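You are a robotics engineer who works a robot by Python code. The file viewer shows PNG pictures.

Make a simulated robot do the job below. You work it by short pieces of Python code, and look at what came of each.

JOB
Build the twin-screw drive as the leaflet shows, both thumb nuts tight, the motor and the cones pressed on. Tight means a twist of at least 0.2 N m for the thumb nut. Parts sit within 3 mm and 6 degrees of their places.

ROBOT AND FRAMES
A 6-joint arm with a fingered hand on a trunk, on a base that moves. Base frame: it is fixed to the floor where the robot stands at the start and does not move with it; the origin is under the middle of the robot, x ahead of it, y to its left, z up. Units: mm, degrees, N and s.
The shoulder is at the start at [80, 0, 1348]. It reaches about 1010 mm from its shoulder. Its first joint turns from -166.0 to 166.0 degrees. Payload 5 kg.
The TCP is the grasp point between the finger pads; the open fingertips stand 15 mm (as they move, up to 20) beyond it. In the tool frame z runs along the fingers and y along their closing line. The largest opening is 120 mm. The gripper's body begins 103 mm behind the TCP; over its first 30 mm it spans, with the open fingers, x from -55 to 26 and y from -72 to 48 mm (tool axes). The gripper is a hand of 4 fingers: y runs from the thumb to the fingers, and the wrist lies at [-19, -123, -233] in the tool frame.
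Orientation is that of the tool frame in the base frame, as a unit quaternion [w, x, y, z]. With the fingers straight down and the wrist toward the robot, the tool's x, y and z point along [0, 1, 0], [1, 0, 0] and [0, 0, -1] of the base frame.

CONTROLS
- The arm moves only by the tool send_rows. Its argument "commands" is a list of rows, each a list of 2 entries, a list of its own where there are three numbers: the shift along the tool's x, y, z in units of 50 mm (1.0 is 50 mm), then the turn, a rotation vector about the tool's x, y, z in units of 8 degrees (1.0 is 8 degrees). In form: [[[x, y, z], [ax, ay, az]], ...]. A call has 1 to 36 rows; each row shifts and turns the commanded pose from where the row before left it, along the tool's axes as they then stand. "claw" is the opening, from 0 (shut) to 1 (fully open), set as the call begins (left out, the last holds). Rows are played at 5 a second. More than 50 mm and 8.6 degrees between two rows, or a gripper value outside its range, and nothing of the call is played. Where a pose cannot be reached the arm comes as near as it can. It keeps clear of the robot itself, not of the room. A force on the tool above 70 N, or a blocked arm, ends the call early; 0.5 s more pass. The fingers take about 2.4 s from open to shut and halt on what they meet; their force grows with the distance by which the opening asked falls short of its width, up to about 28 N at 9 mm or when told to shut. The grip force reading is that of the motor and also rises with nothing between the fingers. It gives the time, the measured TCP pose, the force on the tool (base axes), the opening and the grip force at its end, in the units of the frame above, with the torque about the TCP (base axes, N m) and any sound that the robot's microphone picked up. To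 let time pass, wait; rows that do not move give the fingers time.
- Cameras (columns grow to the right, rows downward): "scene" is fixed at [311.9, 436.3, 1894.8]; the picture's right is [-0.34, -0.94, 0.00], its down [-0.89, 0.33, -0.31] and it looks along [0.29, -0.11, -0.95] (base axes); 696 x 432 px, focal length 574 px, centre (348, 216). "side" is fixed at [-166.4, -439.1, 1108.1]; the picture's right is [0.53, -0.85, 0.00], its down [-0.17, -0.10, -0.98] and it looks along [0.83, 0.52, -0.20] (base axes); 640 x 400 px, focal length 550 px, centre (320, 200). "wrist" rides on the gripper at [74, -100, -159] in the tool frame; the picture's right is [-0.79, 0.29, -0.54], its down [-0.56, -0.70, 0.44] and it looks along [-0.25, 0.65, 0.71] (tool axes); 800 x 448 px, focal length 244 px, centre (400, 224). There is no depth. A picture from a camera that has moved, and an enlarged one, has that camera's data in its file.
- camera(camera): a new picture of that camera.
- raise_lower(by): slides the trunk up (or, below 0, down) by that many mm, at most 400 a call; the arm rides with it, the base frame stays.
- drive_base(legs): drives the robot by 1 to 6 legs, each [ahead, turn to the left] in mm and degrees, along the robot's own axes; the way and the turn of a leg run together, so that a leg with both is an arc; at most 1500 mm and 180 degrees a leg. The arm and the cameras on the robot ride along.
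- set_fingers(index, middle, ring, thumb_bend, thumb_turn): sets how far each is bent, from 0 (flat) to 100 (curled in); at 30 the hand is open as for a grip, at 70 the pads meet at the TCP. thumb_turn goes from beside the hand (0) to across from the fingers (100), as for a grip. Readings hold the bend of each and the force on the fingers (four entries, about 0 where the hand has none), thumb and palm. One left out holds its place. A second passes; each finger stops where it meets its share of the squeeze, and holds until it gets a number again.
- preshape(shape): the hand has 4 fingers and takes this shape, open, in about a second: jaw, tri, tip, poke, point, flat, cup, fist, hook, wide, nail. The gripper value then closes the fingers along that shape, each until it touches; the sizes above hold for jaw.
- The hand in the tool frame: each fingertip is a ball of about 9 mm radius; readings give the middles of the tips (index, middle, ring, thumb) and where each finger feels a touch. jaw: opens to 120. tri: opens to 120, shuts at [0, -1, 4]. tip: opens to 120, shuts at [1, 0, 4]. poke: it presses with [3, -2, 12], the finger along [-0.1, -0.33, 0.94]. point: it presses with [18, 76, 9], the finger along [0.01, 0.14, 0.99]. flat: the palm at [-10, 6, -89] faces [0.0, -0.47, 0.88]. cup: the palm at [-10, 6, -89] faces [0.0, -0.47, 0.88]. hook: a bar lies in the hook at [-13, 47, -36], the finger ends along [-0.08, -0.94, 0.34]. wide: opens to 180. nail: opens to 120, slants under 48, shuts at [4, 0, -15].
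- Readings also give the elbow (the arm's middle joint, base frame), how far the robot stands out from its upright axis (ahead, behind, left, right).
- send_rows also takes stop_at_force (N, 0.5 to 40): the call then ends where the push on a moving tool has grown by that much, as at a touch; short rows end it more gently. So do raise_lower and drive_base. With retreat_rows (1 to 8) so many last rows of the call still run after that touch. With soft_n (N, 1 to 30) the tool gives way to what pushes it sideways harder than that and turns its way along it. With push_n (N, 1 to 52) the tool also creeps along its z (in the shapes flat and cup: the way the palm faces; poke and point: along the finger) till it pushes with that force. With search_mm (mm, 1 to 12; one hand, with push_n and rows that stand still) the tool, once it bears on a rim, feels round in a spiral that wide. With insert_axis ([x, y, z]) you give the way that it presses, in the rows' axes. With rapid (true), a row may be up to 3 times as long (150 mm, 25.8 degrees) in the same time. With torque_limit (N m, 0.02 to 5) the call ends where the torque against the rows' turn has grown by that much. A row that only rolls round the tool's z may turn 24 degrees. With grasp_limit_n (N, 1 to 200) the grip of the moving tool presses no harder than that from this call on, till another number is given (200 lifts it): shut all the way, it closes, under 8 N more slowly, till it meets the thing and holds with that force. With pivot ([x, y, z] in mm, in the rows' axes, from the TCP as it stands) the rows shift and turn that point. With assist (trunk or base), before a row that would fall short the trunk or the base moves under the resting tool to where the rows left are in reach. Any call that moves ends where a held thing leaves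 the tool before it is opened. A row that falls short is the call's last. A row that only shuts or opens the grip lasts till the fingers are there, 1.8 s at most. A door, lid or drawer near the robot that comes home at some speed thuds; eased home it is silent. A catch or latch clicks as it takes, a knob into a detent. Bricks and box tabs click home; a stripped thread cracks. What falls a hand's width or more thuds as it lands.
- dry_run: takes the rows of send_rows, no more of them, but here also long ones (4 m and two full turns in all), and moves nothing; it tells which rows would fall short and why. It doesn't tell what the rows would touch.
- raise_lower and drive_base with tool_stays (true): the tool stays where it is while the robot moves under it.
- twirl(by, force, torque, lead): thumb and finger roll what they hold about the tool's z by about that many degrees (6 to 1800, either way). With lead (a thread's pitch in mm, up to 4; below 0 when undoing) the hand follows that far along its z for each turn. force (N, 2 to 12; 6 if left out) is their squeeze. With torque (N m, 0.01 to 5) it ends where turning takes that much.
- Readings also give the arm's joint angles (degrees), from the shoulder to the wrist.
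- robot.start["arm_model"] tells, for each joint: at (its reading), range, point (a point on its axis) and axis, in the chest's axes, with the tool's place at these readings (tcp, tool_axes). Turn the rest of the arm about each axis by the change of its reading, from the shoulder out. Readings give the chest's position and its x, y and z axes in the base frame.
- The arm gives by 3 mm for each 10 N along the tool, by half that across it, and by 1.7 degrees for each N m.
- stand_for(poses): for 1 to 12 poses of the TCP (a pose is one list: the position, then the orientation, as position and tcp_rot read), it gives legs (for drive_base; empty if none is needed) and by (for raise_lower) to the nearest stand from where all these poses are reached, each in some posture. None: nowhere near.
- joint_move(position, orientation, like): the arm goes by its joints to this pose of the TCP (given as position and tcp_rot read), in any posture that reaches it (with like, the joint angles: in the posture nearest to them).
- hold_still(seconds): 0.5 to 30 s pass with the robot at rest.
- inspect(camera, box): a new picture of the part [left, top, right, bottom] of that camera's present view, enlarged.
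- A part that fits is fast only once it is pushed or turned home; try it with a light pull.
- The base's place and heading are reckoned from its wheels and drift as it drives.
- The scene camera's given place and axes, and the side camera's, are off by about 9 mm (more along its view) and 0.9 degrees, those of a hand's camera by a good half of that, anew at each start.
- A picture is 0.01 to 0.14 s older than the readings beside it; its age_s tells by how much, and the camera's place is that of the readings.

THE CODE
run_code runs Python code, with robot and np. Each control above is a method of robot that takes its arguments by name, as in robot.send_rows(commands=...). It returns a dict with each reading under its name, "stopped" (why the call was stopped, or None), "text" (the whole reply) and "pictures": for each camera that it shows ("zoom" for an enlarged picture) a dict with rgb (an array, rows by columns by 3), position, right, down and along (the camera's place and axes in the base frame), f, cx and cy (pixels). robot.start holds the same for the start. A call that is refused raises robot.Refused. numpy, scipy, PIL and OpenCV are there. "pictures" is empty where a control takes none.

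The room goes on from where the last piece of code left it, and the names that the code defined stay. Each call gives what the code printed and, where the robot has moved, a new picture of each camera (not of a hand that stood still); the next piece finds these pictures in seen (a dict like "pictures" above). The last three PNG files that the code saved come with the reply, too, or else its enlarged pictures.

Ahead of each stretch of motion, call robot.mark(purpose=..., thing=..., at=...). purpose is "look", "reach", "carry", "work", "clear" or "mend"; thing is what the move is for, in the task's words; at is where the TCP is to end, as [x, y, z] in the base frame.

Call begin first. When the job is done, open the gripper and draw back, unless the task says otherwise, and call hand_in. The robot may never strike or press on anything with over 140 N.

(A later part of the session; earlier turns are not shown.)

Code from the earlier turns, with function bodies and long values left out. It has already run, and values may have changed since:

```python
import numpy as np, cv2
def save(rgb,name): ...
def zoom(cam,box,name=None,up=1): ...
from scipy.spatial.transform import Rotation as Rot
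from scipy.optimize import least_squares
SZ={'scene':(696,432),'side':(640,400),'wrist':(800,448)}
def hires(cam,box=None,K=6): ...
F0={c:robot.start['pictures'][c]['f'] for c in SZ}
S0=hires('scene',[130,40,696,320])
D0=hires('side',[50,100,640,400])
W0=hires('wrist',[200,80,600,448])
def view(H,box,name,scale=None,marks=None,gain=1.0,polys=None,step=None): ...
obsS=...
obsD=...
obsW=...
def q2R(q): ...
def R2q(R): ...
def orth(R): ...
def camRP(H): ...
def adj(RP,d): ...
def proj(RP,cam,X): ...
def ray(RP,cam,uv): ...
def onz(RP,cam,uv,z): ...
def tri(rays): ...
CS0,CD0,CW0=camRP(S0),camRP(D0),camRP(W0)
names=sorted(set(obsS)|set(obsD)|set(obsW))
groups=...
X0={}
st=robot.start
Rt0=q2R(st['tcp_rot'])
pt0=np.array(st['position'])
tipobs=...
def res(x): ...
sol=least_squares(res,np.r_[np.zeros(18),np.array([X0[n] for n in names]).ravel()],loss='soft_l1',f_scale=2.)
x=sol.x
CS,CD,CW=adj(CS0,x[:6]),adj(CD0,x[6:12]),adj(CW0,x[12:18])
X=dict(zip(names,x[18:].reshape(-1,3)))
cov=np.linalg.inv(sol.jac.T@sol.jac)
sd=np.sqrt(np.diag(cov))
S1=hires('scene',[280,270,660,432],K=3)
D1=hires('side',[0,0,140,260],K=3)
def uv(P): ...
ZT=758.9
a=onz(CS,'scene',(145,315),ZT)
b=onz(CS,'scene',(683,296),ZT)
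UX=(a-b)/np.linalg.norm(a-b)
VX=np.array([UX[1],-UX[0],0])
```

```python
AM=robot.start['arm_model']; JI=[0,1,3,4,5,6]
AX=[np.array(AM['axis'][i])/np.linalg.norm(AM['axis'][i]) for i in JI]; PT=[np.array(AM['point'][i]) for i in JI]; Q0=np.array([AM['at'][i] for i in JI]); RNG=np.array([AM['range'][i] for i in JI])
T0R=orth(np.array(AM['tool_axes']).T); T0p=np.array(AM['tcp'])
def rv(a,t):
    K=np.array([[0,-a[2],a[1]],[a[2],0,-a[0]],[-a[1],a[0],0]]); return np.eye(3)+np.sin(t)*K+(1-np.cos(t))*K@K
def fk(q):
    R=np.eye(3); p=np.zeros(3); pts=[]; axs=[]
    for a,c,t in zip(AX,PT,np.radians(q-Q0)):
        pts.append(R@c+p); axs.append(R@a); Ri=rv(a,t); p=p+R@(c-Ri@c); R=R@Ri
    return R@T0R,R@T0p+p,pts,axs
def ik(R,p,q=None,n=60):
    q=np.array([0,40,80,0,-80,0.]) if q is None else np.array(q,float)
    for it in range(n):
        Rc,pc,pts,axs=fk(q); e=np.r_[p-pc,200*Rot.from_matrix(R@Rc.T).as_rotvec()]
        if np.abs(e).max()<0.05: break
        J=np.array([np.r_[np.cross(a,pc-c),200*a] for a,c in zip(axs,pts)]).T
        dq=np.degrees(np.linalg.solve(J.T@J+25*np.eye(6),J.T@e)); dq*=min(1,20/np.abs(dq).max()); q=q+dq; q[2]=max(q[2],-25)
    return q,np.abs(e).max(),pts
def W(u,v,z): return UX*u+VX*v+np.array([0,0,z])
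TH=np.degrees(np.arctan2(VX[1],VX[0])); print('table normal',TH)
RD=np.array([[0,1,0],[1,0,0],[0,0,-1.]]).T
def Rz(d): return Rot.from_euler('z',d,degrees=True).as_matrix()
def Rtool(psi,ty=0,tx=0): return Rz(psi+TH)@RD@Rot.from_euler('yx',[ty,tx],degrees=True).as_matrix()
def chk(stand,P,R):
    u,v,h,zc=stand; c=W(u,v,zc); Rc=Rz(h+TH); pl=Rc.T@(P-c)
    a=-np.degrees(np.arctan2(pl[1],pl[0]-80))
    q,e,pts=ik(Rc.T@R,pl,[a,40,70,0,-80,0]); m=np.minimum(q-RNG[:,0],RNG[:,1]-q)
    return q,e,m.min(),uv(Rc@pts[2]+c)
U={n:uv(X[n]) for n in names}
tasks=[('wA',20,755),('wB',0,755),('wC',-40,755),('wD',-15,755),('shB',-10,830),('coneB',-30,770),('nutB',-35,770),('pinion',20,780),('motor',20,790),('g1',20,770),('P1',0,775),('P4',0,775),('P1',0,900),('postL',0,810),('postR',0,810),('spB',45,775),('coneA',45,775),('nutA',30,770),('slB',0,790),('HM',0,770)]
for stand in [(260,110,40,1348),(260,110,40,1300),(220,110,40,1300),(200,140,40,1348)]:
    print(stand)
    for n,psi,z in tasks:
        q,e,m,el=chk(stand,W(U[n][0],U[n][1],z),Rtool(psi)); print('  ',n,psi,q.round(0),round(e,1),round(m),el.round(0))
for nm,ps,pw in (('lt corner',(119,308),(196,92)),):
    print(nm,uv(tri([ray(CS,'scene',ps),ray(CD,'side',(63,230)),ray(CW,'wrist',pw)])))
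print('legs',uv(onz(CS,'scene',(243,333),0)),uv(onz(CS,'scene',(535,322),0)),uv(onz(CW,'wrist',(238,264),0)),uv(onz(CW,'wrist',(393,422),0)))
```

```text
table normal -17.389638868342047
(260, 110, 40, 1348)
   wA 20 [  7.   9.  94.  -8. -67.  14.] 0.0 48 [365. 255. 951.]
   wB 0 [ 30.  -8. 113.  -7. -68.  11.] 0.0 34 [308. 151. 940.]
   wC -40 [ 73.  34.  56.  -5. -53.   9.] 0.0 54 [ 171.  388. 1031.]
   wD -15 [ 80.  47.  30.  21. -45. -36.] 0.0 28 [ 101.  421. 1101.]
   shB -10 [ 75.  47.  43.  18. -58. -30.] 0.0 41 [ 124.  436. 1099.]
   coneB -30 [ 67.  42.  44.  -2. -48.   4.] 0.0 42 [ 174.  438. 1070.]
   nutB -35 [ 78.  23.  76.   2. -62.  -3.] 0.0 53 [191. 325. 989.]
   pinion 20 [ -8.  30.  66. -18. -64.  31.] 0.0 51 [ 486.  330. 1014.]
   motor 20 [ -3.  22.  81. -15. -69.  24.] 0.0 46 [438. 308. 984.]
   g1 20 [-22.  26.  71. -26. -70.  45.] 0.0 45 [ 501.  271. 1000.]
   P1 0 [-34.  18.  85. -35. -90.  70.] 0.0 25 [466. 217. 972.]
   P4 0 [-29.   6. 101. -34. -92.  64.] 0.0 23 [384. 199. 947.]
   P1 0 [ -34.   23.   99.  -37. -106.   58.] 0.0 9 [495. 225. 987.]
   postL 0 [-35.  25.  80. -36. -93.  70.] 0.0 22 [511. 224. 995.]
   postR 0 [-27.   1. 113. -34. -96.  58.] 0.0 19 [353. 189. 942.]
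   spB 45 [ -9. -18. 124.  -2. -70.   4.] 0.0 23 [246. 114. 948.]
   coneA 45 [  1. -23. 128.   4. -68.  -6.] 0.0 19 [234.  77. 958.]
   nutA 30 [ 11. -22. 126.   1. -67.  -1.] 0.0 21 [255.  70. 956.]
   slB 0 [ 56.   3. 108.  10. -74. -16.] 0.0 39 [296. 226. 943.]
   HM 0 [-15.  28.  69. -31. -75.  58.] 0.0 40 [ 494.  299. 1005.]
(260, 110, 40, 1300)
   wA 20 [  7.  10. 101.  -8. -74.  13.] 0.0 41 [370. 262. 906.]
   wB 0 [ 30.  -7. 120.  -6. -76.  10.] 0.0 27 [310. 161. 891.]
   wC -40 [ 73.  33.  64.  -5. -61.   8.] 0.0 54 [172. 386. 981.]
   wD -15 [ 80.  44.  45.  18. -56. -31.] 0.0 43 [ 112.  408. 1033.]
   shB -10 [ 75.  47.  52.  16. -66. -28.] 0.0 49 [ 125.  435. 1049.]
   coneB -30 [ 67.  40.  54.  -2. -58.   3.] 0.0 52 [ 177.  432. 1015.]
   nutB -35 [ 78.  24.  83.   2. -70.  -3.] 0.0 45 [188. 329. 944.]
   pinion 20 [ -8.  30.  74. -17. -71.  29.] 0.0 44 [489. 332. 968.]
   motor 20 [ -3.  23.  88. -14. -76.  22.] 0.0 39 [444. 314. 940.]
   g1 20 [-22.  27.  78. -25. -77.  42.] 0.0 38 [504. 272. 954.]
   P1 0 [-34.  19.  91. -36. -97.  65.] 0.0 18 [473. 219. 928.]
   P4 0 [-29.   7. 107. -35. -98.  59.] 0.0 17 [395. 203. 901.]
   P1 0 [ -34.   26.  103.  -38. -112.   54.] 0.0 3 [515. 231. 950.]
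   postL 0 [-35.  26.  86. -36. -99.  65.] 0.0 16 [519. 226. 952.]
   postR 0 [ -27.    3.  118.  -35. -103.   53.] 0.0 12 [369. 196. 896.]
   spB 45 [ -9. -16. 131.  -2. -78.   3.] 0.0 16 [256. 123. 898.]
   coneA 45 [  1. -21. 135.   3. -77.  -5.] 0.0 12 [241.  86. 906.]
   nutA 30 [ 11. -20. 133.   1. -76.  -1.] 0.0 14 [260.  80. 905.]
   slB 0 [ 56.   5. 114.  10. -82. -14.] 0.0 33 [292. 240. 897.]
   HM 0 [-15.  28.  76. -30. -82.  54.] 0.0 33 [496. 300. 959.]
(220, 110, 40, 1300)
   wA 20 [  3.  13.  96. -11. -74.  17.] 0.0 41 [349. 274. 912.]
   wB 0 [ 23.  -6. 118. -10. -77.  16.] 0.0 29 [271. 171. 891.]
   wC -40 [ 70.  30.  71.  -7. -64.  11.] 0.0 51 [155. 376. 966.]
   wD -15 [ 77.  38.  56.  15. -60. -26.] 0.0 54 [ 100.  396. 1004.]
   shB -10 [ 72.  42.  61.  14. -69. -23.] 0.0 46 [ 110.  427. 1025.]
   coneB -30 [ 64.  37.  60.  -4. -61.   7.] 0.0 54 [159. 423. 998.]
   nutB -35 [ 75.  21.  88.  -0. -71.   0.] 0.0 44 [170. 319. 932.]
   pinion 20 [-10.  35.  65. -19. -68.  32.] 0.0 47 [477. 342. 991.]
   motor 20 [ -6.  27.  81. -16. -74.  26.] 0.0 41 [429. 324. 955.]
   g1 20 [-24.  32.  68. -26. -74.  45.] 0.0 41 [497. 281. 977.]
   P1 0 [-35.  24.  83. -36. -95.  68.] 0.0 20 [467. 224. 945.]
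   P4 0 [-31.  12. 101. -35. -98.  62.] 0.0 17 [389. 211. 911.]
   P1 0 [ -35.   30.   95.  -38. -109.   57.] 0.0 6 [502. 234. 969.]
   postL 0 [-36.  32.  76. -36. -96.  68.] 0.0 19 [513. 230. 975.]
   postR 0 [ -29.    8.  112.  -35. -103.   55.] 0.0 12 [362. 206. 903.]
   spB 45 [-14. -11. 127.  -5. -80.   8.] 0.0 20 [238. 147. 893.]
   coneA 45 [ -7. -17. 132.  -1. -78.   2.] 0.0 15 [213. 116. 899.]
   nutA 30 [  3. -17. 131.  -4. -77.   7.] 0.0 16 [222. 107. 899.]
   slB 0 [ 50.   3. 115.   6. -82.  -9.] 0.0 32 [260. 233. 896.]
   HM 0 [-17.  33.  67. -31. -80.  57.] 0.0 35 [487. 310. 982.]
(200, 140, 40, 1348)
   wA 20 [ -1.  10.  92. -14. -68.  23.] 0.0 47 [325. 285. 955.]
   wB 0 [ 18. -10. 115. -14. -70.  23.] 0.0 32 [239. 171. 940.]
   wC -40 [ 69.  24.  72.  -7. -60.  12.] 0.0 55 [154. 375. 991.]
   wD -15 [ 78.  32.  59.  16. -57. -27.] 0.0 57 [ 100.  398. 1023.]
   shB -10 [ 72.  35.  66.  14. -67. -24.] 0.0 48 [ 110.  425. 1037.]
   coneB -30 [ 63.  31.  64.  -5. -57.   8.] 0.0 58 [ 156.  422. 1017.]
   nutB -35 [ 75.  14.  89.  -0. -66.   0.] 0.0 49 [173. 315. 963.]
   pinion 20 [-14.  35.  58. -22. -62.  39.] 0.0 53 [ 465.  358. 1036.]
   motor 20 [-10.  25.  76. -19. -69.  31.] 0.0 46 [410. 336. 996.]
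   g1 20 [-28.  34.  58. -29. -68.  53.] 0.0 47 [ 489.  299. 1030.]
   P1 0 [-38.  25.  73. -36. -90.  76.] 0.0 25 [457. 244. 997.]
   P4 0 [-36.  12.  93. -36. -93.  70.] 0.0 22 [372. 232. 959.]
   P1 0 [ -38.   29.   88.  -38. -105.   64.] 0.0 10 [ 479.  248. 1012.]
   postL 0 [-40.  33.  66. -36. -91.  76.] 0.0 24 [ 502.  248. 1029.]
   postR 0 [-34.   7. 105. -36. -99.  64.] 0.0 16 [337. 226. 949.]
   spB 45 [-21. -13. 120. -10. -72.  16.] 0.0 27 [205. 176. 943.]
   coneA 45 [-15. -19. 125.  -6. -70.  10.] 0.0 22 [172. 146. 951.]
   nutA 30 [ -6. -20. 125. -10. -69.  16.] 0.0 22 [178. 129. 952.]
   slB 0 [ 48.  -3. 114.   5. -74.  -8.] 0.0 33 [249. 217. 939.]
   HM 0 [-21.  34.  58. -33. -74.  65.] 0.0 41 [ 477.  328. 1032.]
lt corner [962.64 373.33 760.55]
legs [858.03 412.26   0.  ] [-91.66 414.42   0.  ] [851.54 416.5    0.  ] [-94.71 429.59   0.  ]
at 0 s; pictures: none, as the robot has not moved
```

```python
for z in (150,300,400):
    print(z,[ (onz(CS,'scene',p,z)[:2].round(0).tolist(), round(float(np.linalg.norm(onz(CS,'scene',p,z)[:2])))) for p in ((473,376),(510,356),(563,360),(600,385),(631,425))])
def simlegs(legs,x=-3.9,y=-3.0,h=0):
    out=[]
    for d,t in legs:
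        for i in range(50):
            h+=t/100; x+=d/50*np.cos(np.radians(h)); y+=d/50*np.sin(np.radians(h)); h+=t/100; out.append((x,y,h))
    return np.array(out)
o=simlegs([[40,70],[247,-44]]); print(o[-1],uv([o[-1][0],o[-1][1],0]),np.linalg.norm(o[:,:2]-W(-92,414,0)[:2],axis=1).min())
poses=[list(W(U[n][0],U[n][1],z))+R2q(Rtool(psi)) for n,psi,z in [tasks[i] for i in (0,2,3,4,5,7,9,10,12,13,16)]]
print(robot.stand_for(poses=[[float(v) for v in p] for p in poses])['text'])
S2=hires('scene',[430,290,696,432],K=3); view(S2,[430,290,696,432],'a.png',4,gain=2.0);
```

```text
150 [([282.0, 76.0], 292), ([298.0, -49.0], 302), ([237.0, -190.0], 304), ([138.0, -260.0], 294), ([11.0, -292.0], 293)]
300 [([285.0, 107.0], 305), ([300.0, -7.0], 300), ([244.0, -137.0], 279), ([153.0, -200.0], 252), ([38.0, -230.0], 233)]
400 [([288.0, 127.0], 314), ([302.0, 20.0], 302), ([249.0, -101.0], 268), ([164.0, -161.0], 229), ([55.0, -188.0], 196)]
[188.11 197.62  26.  ] [244.81 120.45   0.  ] 410.2144902480056
legs: [[0.0, 26.6], [335.4, 0.0], [0.0, -26.6]]
by: 0.0
at 0 s; pictures: scene, wrist, side, a.png
```

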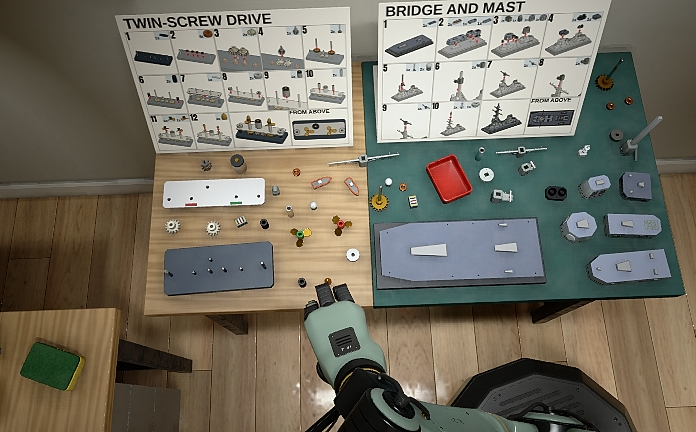

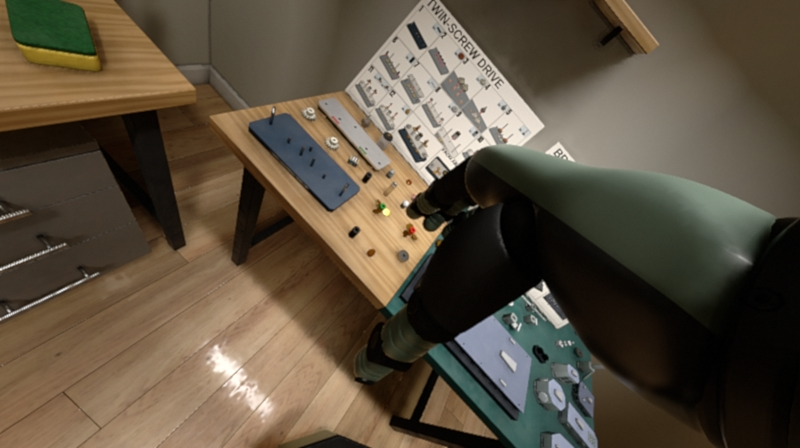

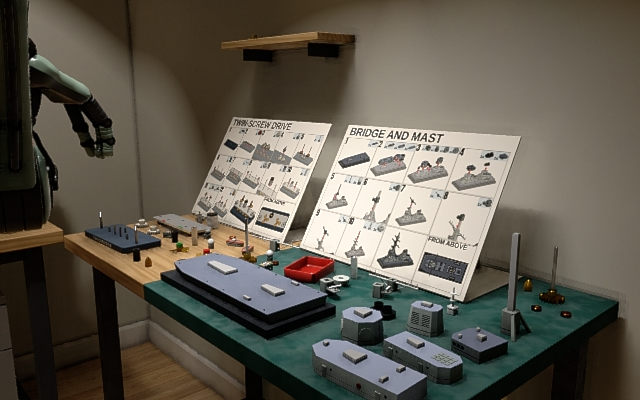

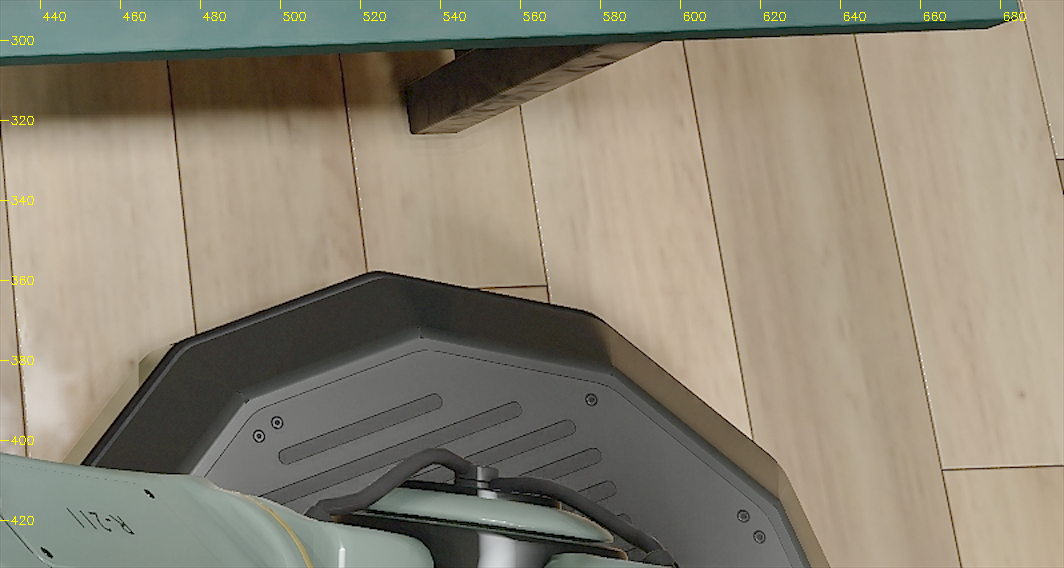

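```python
def show(r,full=False):
    if full: print(r['text']); return
    print('t',r.get('time'),'uvz',uv(r['position']),'F',r['ft_force'],'M',r.get('moment'),'w',r['grip_width'],'gf',r['finger_force'],'stopped',r['stopped'])
legs=[[30,56],[247,-24]]; print(simlegs(legs)[-1])
robot.mark(purpose='reach',thing='washer',at=[float(v) for v in W(610,649,755)])
r=robot.drive_base(legs=legs); show(r,True); R_=r
```

```text
[197.93 180.86  32.  ]
time: 5.2
position: [346.5, 757.5, 997.3]
tcp_rot: [0.0, 0.499, 0.866, 0.001]
ft_force: [1.2, 1.0, 0.0]
moment: [0.0, 0.02, 0.01]
grip_width: 119.7
finger_force: 0.0
shape: jaw
bend: [30.0, 30.0, 30.0, 30.0, 97.0]
finger forces: [0.1, 0.1, 0.0, 0.0, 0.0, 0.0]
fingertips: [[7.8, 67.9, 3.3], [-14.1, 68.9, 5.1], [-35.8, 69.1, -0.3], [0.1, -69.6, 1.6]]
joint angles: [-63.3, 25.5, 0.0, 113.8, -36.5, -115.2, 40.2]
elbow: [264.3, 428.3, 995.8]
trunk travel left (down, up): [-628.0, 212.0]
robot x, y, heading: [202.3, 181.4, 30.1]
stands out: [503.0, 296.0, 523.0, 338.0]
chest position: [207.2, 179.4, 1347.6]
chest axes: [[0.8657, 0.5005, -0.0008], [-0.5005, 0.8657, 0.0], [0.0006, 0.0004, 1.0]]
at 5 s; pictures: scene, wrist, side
```

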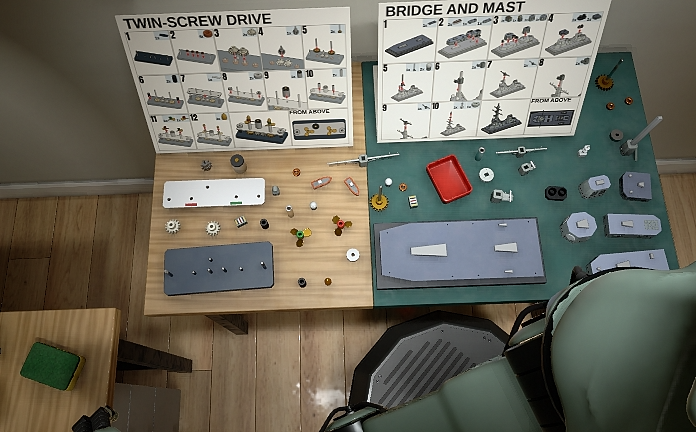

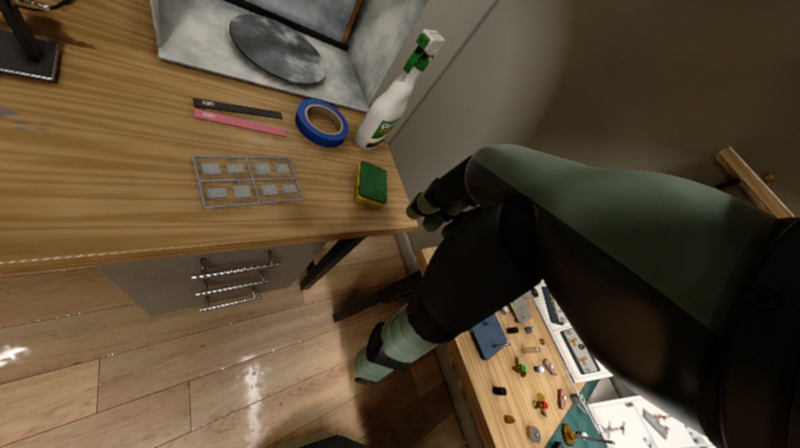

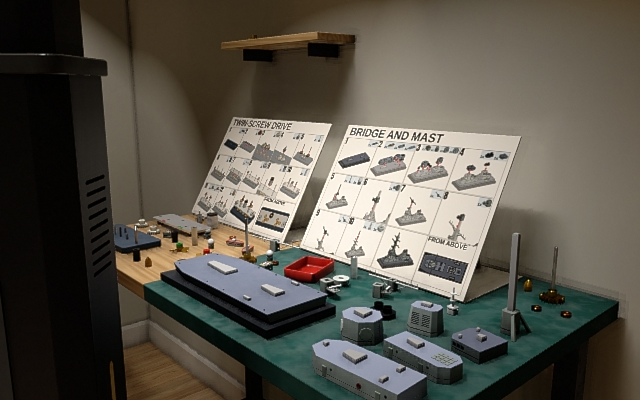

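```python
from scipy.spatial.transform import Slerp
ST={'r':R_}
def cur():
    r=ST['r']; return q2R(r['tcp_rot']),np.array(r['position'],float)
def rows_from(poses,R0=None,p0=None):
    if R0 is None: R0,p0=cur()
    rows=[]
    for R,p in poses:
        rows.append([[float(v) for v in R0.T@(p-p0)/50],[float(v) for v in np.degrees(Rot.from_matrix(R0.T@R).as_rotvec())/8]]); R0,p0=R,p
    return rows
def path(wps,R0=None,p0=None,vmax=42,wmax=7,acc=12,blend=30,vend=3):
    """smooth path through waypoints [(R,p)], corners rounded; returns list of poses"""
    if R0 is None: R0,p0=cur()
    Rs=[R0]+[w[0] for w in wps]; ps=[p0]+[np.array(w[1],float) for w in wps]
    P=[ps[0]];Q=[np.zeros(3)]; Rr=Rs[0]
    rvs=[np.degrees(Rot.from_matrix(R@Rr.T).as_rotvec()) for R in Rs]
    k=vmax/wmax
    N=np.array([np.r_[p,q*k] for p,q in zip(ps,rvs)])
    pts=[N[0]]
    for i in range(1,len(N)-1):
        a=N[i]-N[i-1]; b=N[i+1]-N[i]; la,lb=np.linalg.norm(a),np.linalg.norm(b)
        bl=wps[i-1][2] if len(wps[i-1])>2 else blend
        d=min(bl,la*(0.9 if i==1 else 0.5),lb*(0.9 if i==len(N)-2 else 0.5))
        A=N[i]-a/max(la,1e-9)*d; B=N[i]+b/max(lb,1e-9)*d
        for t in np.linspace(0,1,12): pts.append((1-t)**2*A+2*t*(1-t)*N[i]+t*t*B)
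    pts.append(N[-1]); pts=np.array(pts)
    dd=np.diff(pts,axis=0); s=np.r_[0,np.cumsum(np.maximum(np.linalg.norm(dd[:,:3],axis=1),np.linalg.norm(dd[:,3:],axis=1))+1e-9)]; L=s[-1]
    n=1
    while True:
        v=np.array([min(vmax,acc*(i+1),vend+acc*0.7*(n-1-i)) for i in range(n)])
        if v.sum()>=L: break
        n+=1
    ss=np.cumsum(v*L/v.sum()); out=[]
    for t in ss:
        y=np.array([np.interp(t,s,pts[:,j]) for j in range(6)]); out.append((Rot.from_rotvec(np.radians(y[3:]/k)).as_matrix()@Rr,y[:3]))
    return out
def send(rows,**kw):
    r=robot.send_rows(commands=rows,**kw); ST['r']=r; return r
def armcheck(poses):
    r=ST['r']; Rc=orth(np.array(r['chest axes']).T); c=np.array(r['chest position']); q=np.array(r['joint angles'])[JI]; mm=99; ez=9999; em=0
    for R,p in poses:
        q,e,pts=ik(Rc.T@R,Rc.T@(p-c),q); mm=min(mm,np.minimum(q-RNG[:,0],RNG[:,1]-q).min()); ez=min(ez,(Rc@pts[2]+c)[2]); em=max(em,e)
    return dict(margin=round(mm,1),elbow_z=round(ez),err=round(em,1),q=q.round(0))
def go(wps,claw=None,vmax=42,acc=12,blend=30,vend=3,pre=[],post=[],quiet=False,**kw):
    ps=path(wps,vmax=vmax,acc=acc,blend=blend,vend=vend); rows=pre+rows_from(ps)+post
    assert len(rows)<=36,len(rows)
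    a=armcheck(ps)
    if a['margin']<-0.5 or a['err']>1: raise RuntimeError(str(a))
    if claw is not None: kw['claw']=float(claw)
    r=send(rows,**kw); R,p=cur()
    if not quiet:
        show(r); print('  rows',len(rows),'err',p-wps[-1][1],np.degrees(Rot.from_matrix(R@wps[-1][0].T).as_rotvec()),a)
    return r
def mark(purpose,thing,P): robot.mark(purpose=purpose,thing=thing,at=[float(round(v,1)) for v in P])
Z=[[0,0,0],[0,0,0]]
wps=[(Rtool(28),W(680,440,915),80),(Rtool(20),W(615,630,835))]
ps=path(wps); print(len(ps),armcheck(ps)); print(robot.dry_run(commands=rows_from(ps))['text'])
r=robot.preshape(shape='nail'); ST['r']=r; show(r,True)
```

```text
19 {'margin': np.float64(-0.5), 'elbow_z': 944, 'err': np.float64(0.0), 'q': array([  8.,   8., 109., -12., -81.,  17.])}
every row is in reach
fingertips at the last pose, as now bent (base frame): [[852.0, 411.0, 831.0], [854.0, 389.0, 830.0], [855.0, 367.0, 835.0], [715.0, 397.0, 833.0]]
time: 6.1
position: [346.1, 757.1, 997.6]
tcp_rot: [0.001, 0.499, 0.866, 0.002]
ft_force: [-0.5, -0.3, 0.0]
moment: [0.01, -0.03, 0.0]
grip_width: 112.5
finger_force: 0.0
shape: nail
bend: [31.0, 92.0, 92.0, 30.0, 97.0]
finger forces: [0.0, 0.0, 0.0, 0.1, 0.1, 0.1]
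fingertips: [[1.1, 68.1, 3.4], [-10.7, -4.2, -53.3], [-33.2, -8.1, -60.4], [-0.5, -70.5, 2.2]]
joint angles: [-63.4, 25.5, 0.0, 113.8, -36.6, -115.2, 40.2]
elbow: [266.6, 428.0, 999.4]
trunk travel left (down, up): [-628.0, 212.0]
robot x, y, heading: [202.1, 181.3, 30.1]
stands out: [490.0, 296.0, 523.0, 338.0]
chest position: [207.2, 177.9, 1347.9]
chest axes: [[0.866, 0.5, -0.0001], [-0.5, 0.866, -0.0001], [0.0001, 0.0002, 1.0]]
at 6 s; pictures: scene, wrist, side
```

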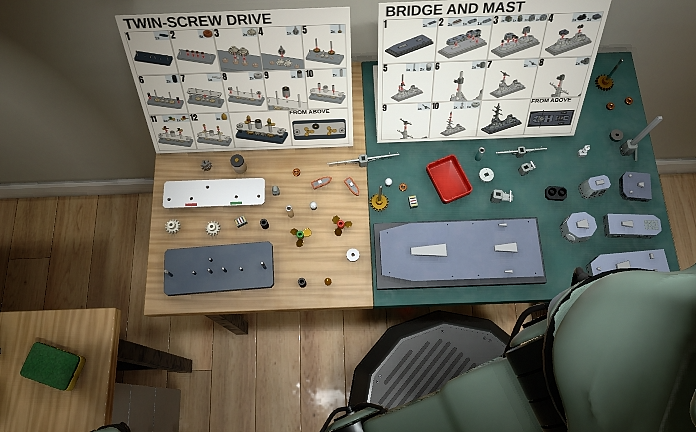

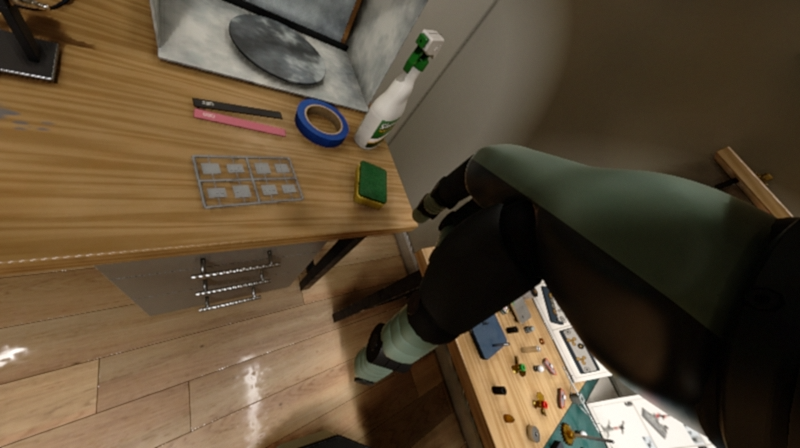

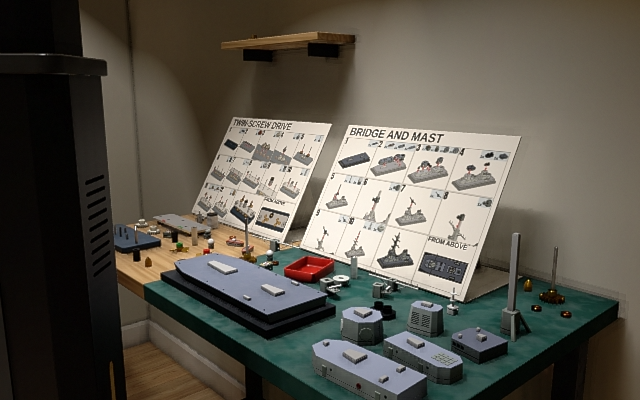

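```python
mark('reach','washer',W(610,649,750))
ps=path(wps); r=send(rows_from(ps),claw=27/120); show(r,True); print(uv(r['position']))
print({k:v for k,v in r['pictures']['wrist'].items() if k!='rgb'})
W1=hires('wrist',[200,60,560,400],K=4); W1['r']=r
view(W1,[200,60,560,400],'a.png',3.3,gain=1.2,marks=[proj(adj(camRP(W1),x[12:18]),'wrist',X[n]) for n in names]);
```

```text
time: 10.5
position: [783.6, 399.5, 833.5]
tcp_rot: [-0.002, 0.691, 0.723, -0.002]
ft_force: [0.9, -0.9, -0.1]
moment: [-0.02, -0.02, 0.01]
grip_width: 27.3
finger_force: 0.1
shape: nail
bend: [71.0, 93.0, 95.0, 48.0, 100.0]
finger forces: [0.0, 0.0, 0.1, 0.0, 0.1, 0.0]
fingertips: [[3.9, 22.6, -15.2], [-10.7, -4.4, -55.2], [-33.4, -8.9, -66.2], [2.9, -24.3, -17.6]]
joint angles: [8.1, 8.2, 0.0, 108.2, -11.5, -81.6, 17.5]
elbow: [365.5, 255.0, 952.6]
joints allow a turn about the tool's z of: [70.0, -120.0]
trunk travel left (down, up): [-628.0, 212.0]
robot x, y, heading: [202.0, 181.3, 30.1]
stands out: [682.0, 296.0, 338.0, 338.0]
chest position: [207.1, 177.7, 1347.9]
chest axes: [[0.866, 0.5001, -0.0001], [-0.5001, 0.866, 0.0], [0.0001, 0.0001, 1.0]]
[615.43 628.39 833.5 ]
Traceback (most recent call last):
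  File "code15", line 4, in <module>
    print({k:v for k,v in r['pictures']['wrist'].items() if k!='rgb'})
                          ~~~~~~~~~~~~~^^^^^^^^^
KeyError: 'wrist'
at 11 s; pictures: scene, wrist, side
```

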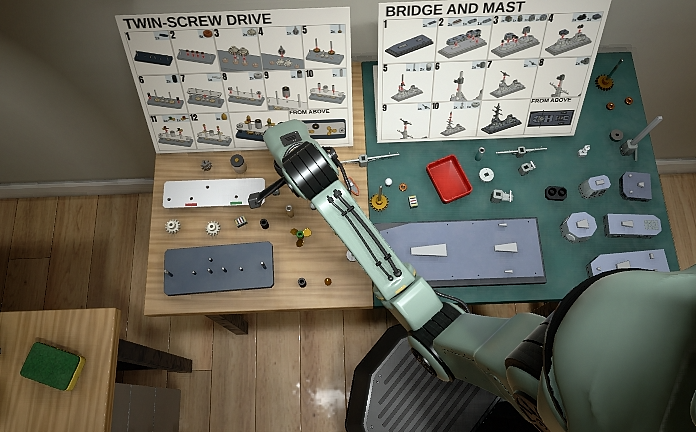

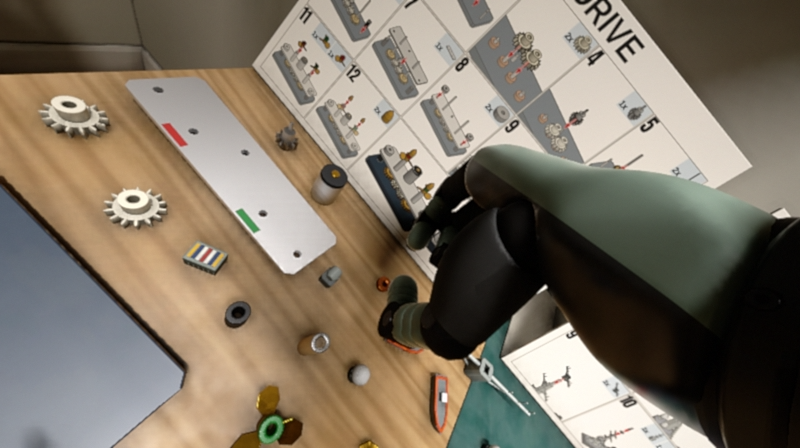

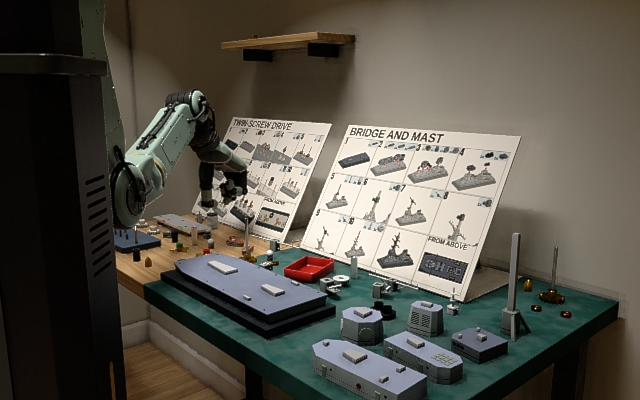

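```python
W1=hires('wrist',[30,60,560,448],K=4); W1['r']=r
view(W1,[30,70,400,290],'a.png',4,gain=1.2,marks=[proj(adj(camRP(W1),x[12:18]),'wrist',X[n]) for n in names]);
view(W1,[210,200,480,448],'b.png',5,gain=1.5,marks=[proj(adj(camRP(W1),x[12:18]),'wrist',X[n]) for n in names]);
D2=hires('side',[160,120,270,230]); view(D2,[160,120,270,230],'c.png',9,gain=1.6,marks=[proj(CD,'side',cur()[1]+cur()[0]@np.array(t)) for t in r['fingertips']]);
for H,rr in ((W0,robot.start),(W1,r)):
    R,p=camRP(H); Rt=q2R(rr['tcp_rot']); print(Rt.T@(p-rr['position']),(Rt.T@R).round(4).tolist())
```

```text
[  72.44 -100.86 -156.98] [[-0.7875, -0.5623, -0.2525], [0.29, -0.6995, 0.6532], [-0.5439, 0.4411, 0.7139]]
[  73.34 -101.28 -158.02] [[-0.7897, -0.5587, -0.2534], [0.2875, -0.7019, 0.6516], [-0.542, 0.4417, 0.715]]
at 11 s; pictures: a.png, b.png, c.png
```

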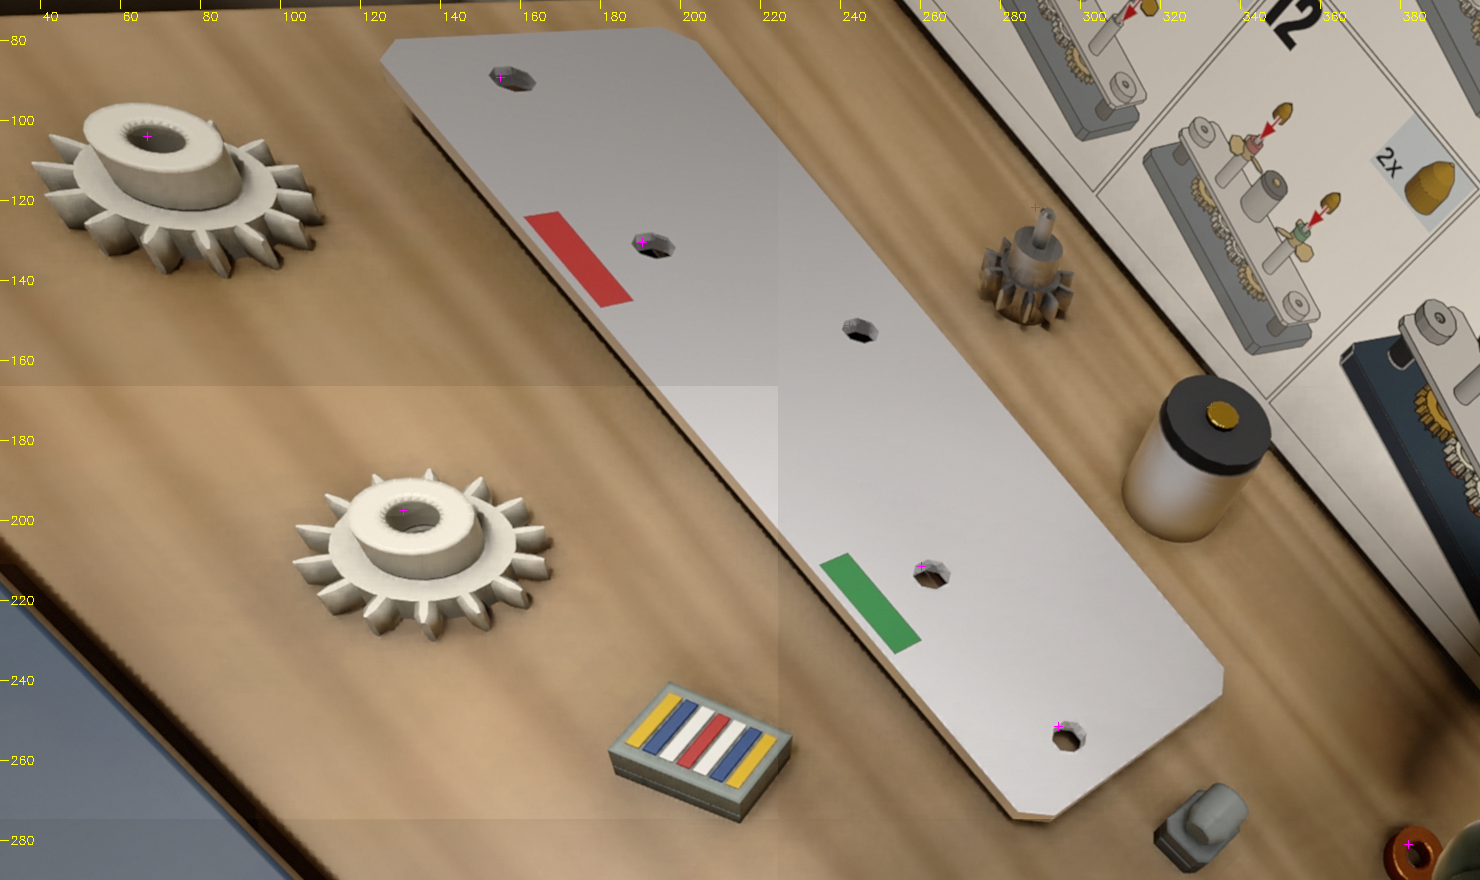

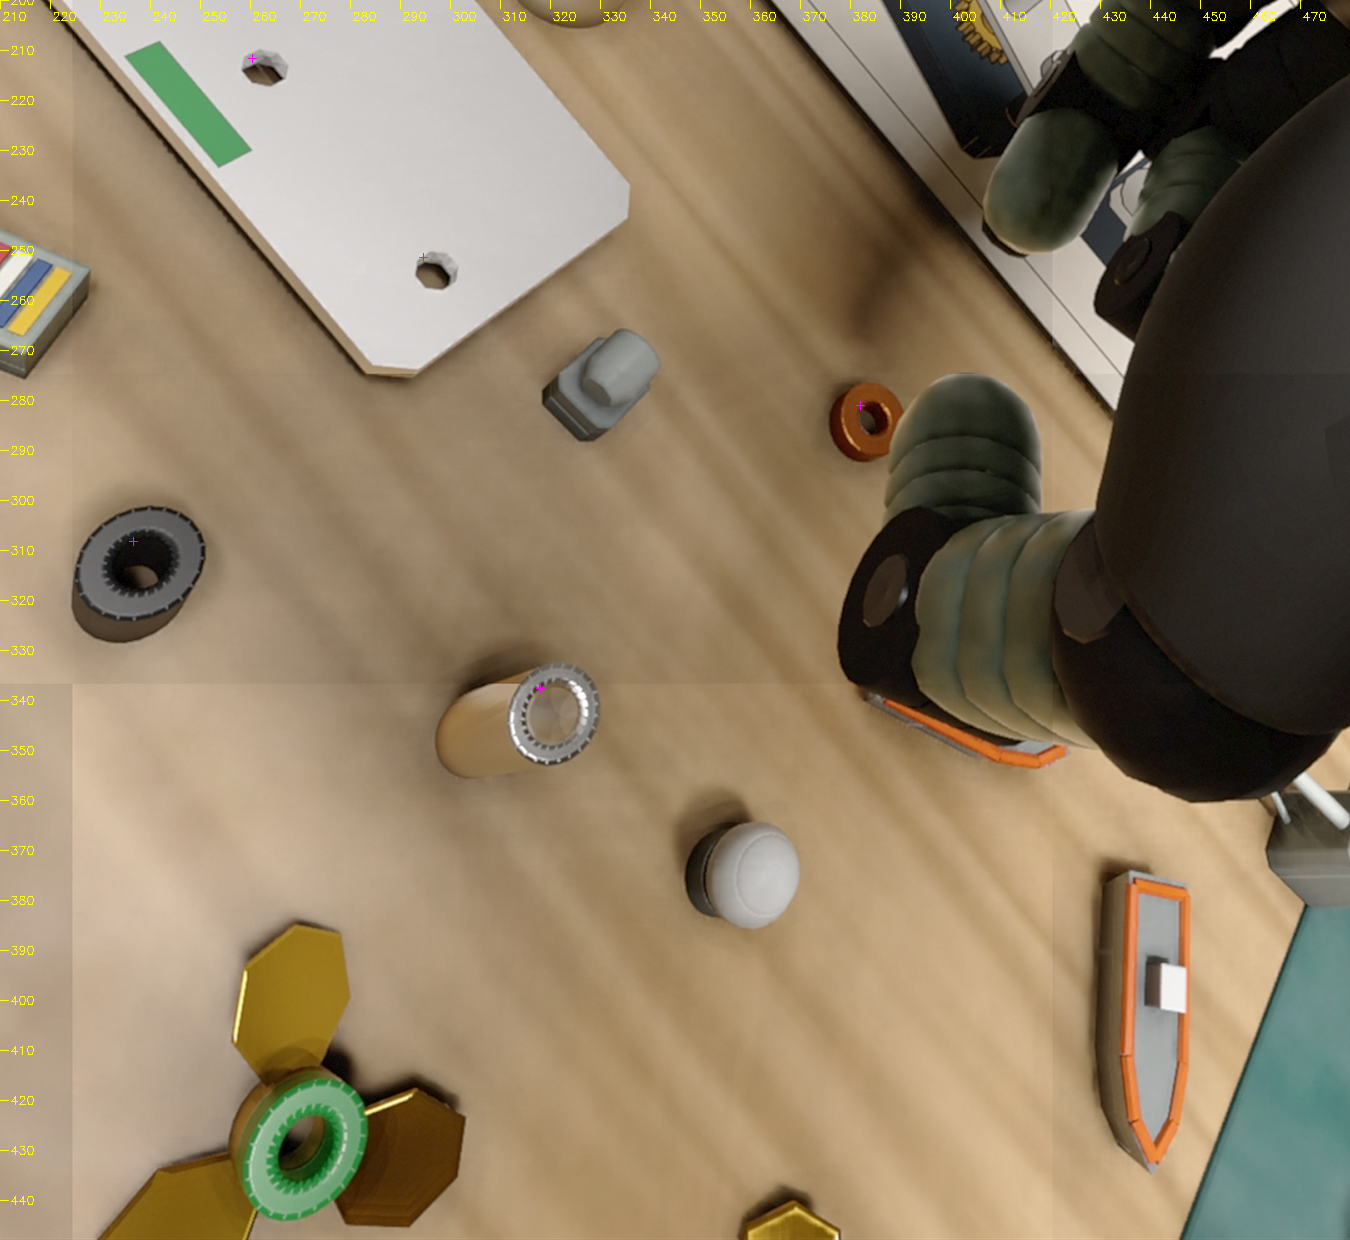

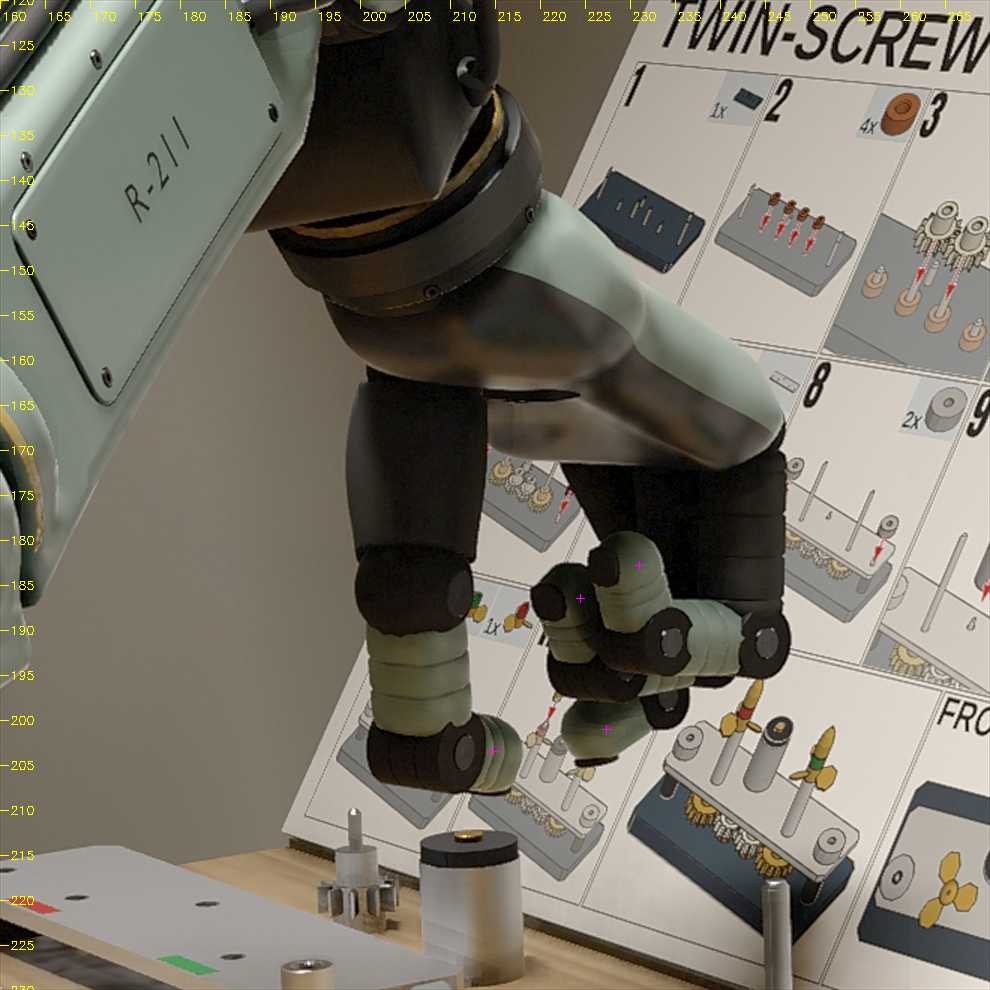

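```python
obsW1=dict(g1=(68.5,104.25),g2=(133,199),H1=(158.1,89.75),H2=(193.4,131.4),HM=(245.1,152.6),H3=(262.9,213.5),H4=(297.25,254),motor=(335.75,173.75),pinion=(292,123.25),spA=(238.2,312.6),slA=(320.8,342.6),wA=(384.8,283.6),green=(270.8,429.6))
HE0=(orth(np.array([[-0.7886,-0.5605,-0.253],[0.2888,-0.7007,0.6524],[-0.543,0.4414,0.7145]])),np.array([74.,-100,-159]))
def toolRP(r): return q2R(r['tcp_rot']),np.array(r['position'],float)
def mul(A,B): return A[0]@B[0],A[1]+A[0]@B[1]
def inv(A): return A[0].T,-A[0].T@A[1]
def dif(A,B):
    D=mul(inv(A),B); return np.r_[D[1],np.degrees(Rot.from_matrix(D[0]).as_rotvec())]
def ODO(o): # odometry frame -> map
    c=np.array([200,180,0.]); R=Rz(o[2]); return R,c-R@c+[o[0],o[1],0]
VIEWS=[dict(T=toolRP(robot.start),C=CW0,obs=obsW,post=False),dict(T=toolRP(r),C=camRP(W1),obs=obsW1,post=True)]
TIPS=[(np.array(r['fingertips'][0]),(418.4,240)),(np.array(r['fingertips'][3]),(403,289.8))]
def BA(verbose=True):
    global CS,CD,HE,OD,X,U,xb
    nv=len(VIEWS); n0=21+6*nv
    def res(x):
        CS,CD,HE,OD=adj(CS0,x[:6]),adj(CD0,x[6:12]),adj(HE0,x[12:18]),ODO(x[18:21]); X=dict(zip(names,x[n0:].reshape(-1,3)))
        r=[x[:6]/[5,5,10,.5,.5,.5],x[6:12]/[5,5,10,.5,.5,.5],x[12:18]/[3,3,5,.3,.3,.3],x[18:21]/[5,5,.5]]
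        for C,c,o,s in ((CS,'scene',obsS,.1),(CD,'side',obsD,.12)):
            r.append(((proj(C,c,np.array([X[n] for n in o]))-np.array(list(o.values())))/s).ravel())
        for i,v in enumerate(VIEWS):
            d=x[21+6*i:27+6*i]; T=adj(v['T'],d); r.append(d/[.7,.7,.7,.15,.15,.15])
            r.append(dif(v['C'],mul(T,HE0))/[.7,.7,.7,.15,.15,.15])
            C=mul(T,HE); C=mul(OD,C) if v['post'] else C; o=v['obs']
            r.append(((proj(C,'wrist',np.array([X[n] for n in o]))-np.array(list(o.values())))/0.2).ravel())
        for g in groups:
            z=np.array([X[n][2] for n in g]); r.append((z-z.mean())/0.15)
        for c,P,uv_,s in tipobs: r.append((proj(CD,c,P)-uv_)/s)
        for P,uv_ in TIPS: r.append((proj(HE,'wrist',P)-uv_)/1.0)
        return np.concatenate(r)
    x0=np.r_[x[:18],np.zeros(3+6*nv),np.array([X[n] for n in names]).ravel()]
    s=least_squares(res,x0,loss='soft_l1',f_scale=2.); xb=s.x
    CS,CD,HE,OD=adj(CS0,xb[:6]),adj(CD0,xb[6:12]),adj(HE0,xb[12:18]),ODO(xb[18:21]); X=dict(zip(names,xb[n0:].reshape(-1,3))); U={n:uv(X[n]) for n in names}
    if verbose:
        print(xb[:18].reshape(3,6),xb[18:21],xb[21:n0].reshape(-1,6),np.sqrt(np.mean(s.fun**2)))
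        print('HE',HE[1],'tips',[proj(HE,'wrist',P)-u for P,u in TIPS])
        v=VIEWS[-1]; C=mul(OD,mul(adj(v['T'],xb[n0-6:n0]),HE)); print({n:(proj(C,'wrist',X[n])-o).round(1).tolist() for n,o in v['obs'].items()})
BA(); print(U['wA'],U['P1'],U['postL'],U['postR'],U['H1'],U['H4'],U['wD'])
print('wA in odometry frame',uv(inv(OD)[0]@X['wA']+inv(OD)[1]))
```

```text
[[ 3.33 -4.63 16.43  0.34 -0.81 -0.65]
 [-0.35  0.02  5.99  0.02  0.49  0.24]
 [-1.18  2.36  0.14 -0.38 -0.09 -0.03]] [0.77 1.06 0.29] [[-0.72 -0.17  0.54 -0.08 -0.02 -0.05]
 [-0.28 -0.63  0.77 -0.01  0.03  0.01]] 0.4664792328539452
HE [  73.57 -101.9  -157.22] tips [array([-1.29, -0.01]), array([0.7 , 0.27])]
{'g1': [0.1, 0.0], 'g2': [-0.1, -0.0], 'H1': [-0.0, 0.0], 'H2': [-0.0, 0.0], 'HM': [-0.0, 0.0], 'H3': [-0.0, 0.1], 'H4': [-0.0, 0.1], 'motor': [0.1, -0.0], 'pinion': [0.1, -0.1], 'spA': [0.0, -0.2], 'slA': [-0.1, -0.0], 'wA': [-0.1, 0.3], 'green': [0.1, 0.0]}
[609.57 646.99 766.45] [808.96 434.12 789.32] [854.93 431.8  817.13] [671.03 440.5  817.2 ] [869.92 590.91 777.87] [686.11 591.48 777.85] [-116.25  788.19  766.44]
wA in odometry frame [605.77 648.45 766.45]
at 11 s; pictures: none, as the robot has not moved
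```

```python
Tm=mul(OD,adj(toolRP(r),xb[27:33]))
def backx(C,cam,px,xp,T):
    p,d=ray(C,cam,px); Ti=inv(T); p=Ti[0]@p+Ti[1]; d=Ti[0]@d; return p+d*(xp-p[0])/d[0]
view(D2,[195,160,255,212],'a.png',20,gain=2.4,marks=[proj(CD,'side',Tm[1]+Tm[0]@np.array(t)) for t in r['fingertips']]);
for n,px,xp in (('ring DIP',(234.5,191.5),-44),('ring PIP',(245,191.5),-44),('mid DIP',(229.6,195.6),-22),('idx DIP',(234,197.7),-7),('thumb IP',(211.5,203.5),-8),('thumb MCP',(210.7,185.7),-10)):
    print(n,backx(CD,'side',px,xp,Tm))
print('thumb IP wrist',backx(HE,'wrist',(387.2,318),14,(np.eye(3),np.zeros(3))),'idx DIP',backx(HE,'wrist',(418,215),15,(np.eye(3),np.zeros(3))),'mid DIP',backx(HE,'wrist',(436,252),0,(np.eye(3),np.zeros(3))))
S3=hires('scene',[240,110,350,215]); view(S3,[240,110,350,215],'b.png',8,gain=1.5);
```

```text
ring DIP [-44.    -8.49 -48.04]
ring PIP [-44.    31.02 -41.72]
mid DIP [-22.     1.63 -34.98]
idx DIP [ -7.    37.34 -22.63]
thumb IP [ -8.   -46.05 -23.73]
thumb MCP [-10.   -48.84 -64.53]
thumb IP wrist [ 14.   -52.04 -30.44] idx DIP [ 15.    36.89 -24.98] mid DIP [  0.     0.77 -41.22]
at 11 s; pictures: a.png, b.png
```

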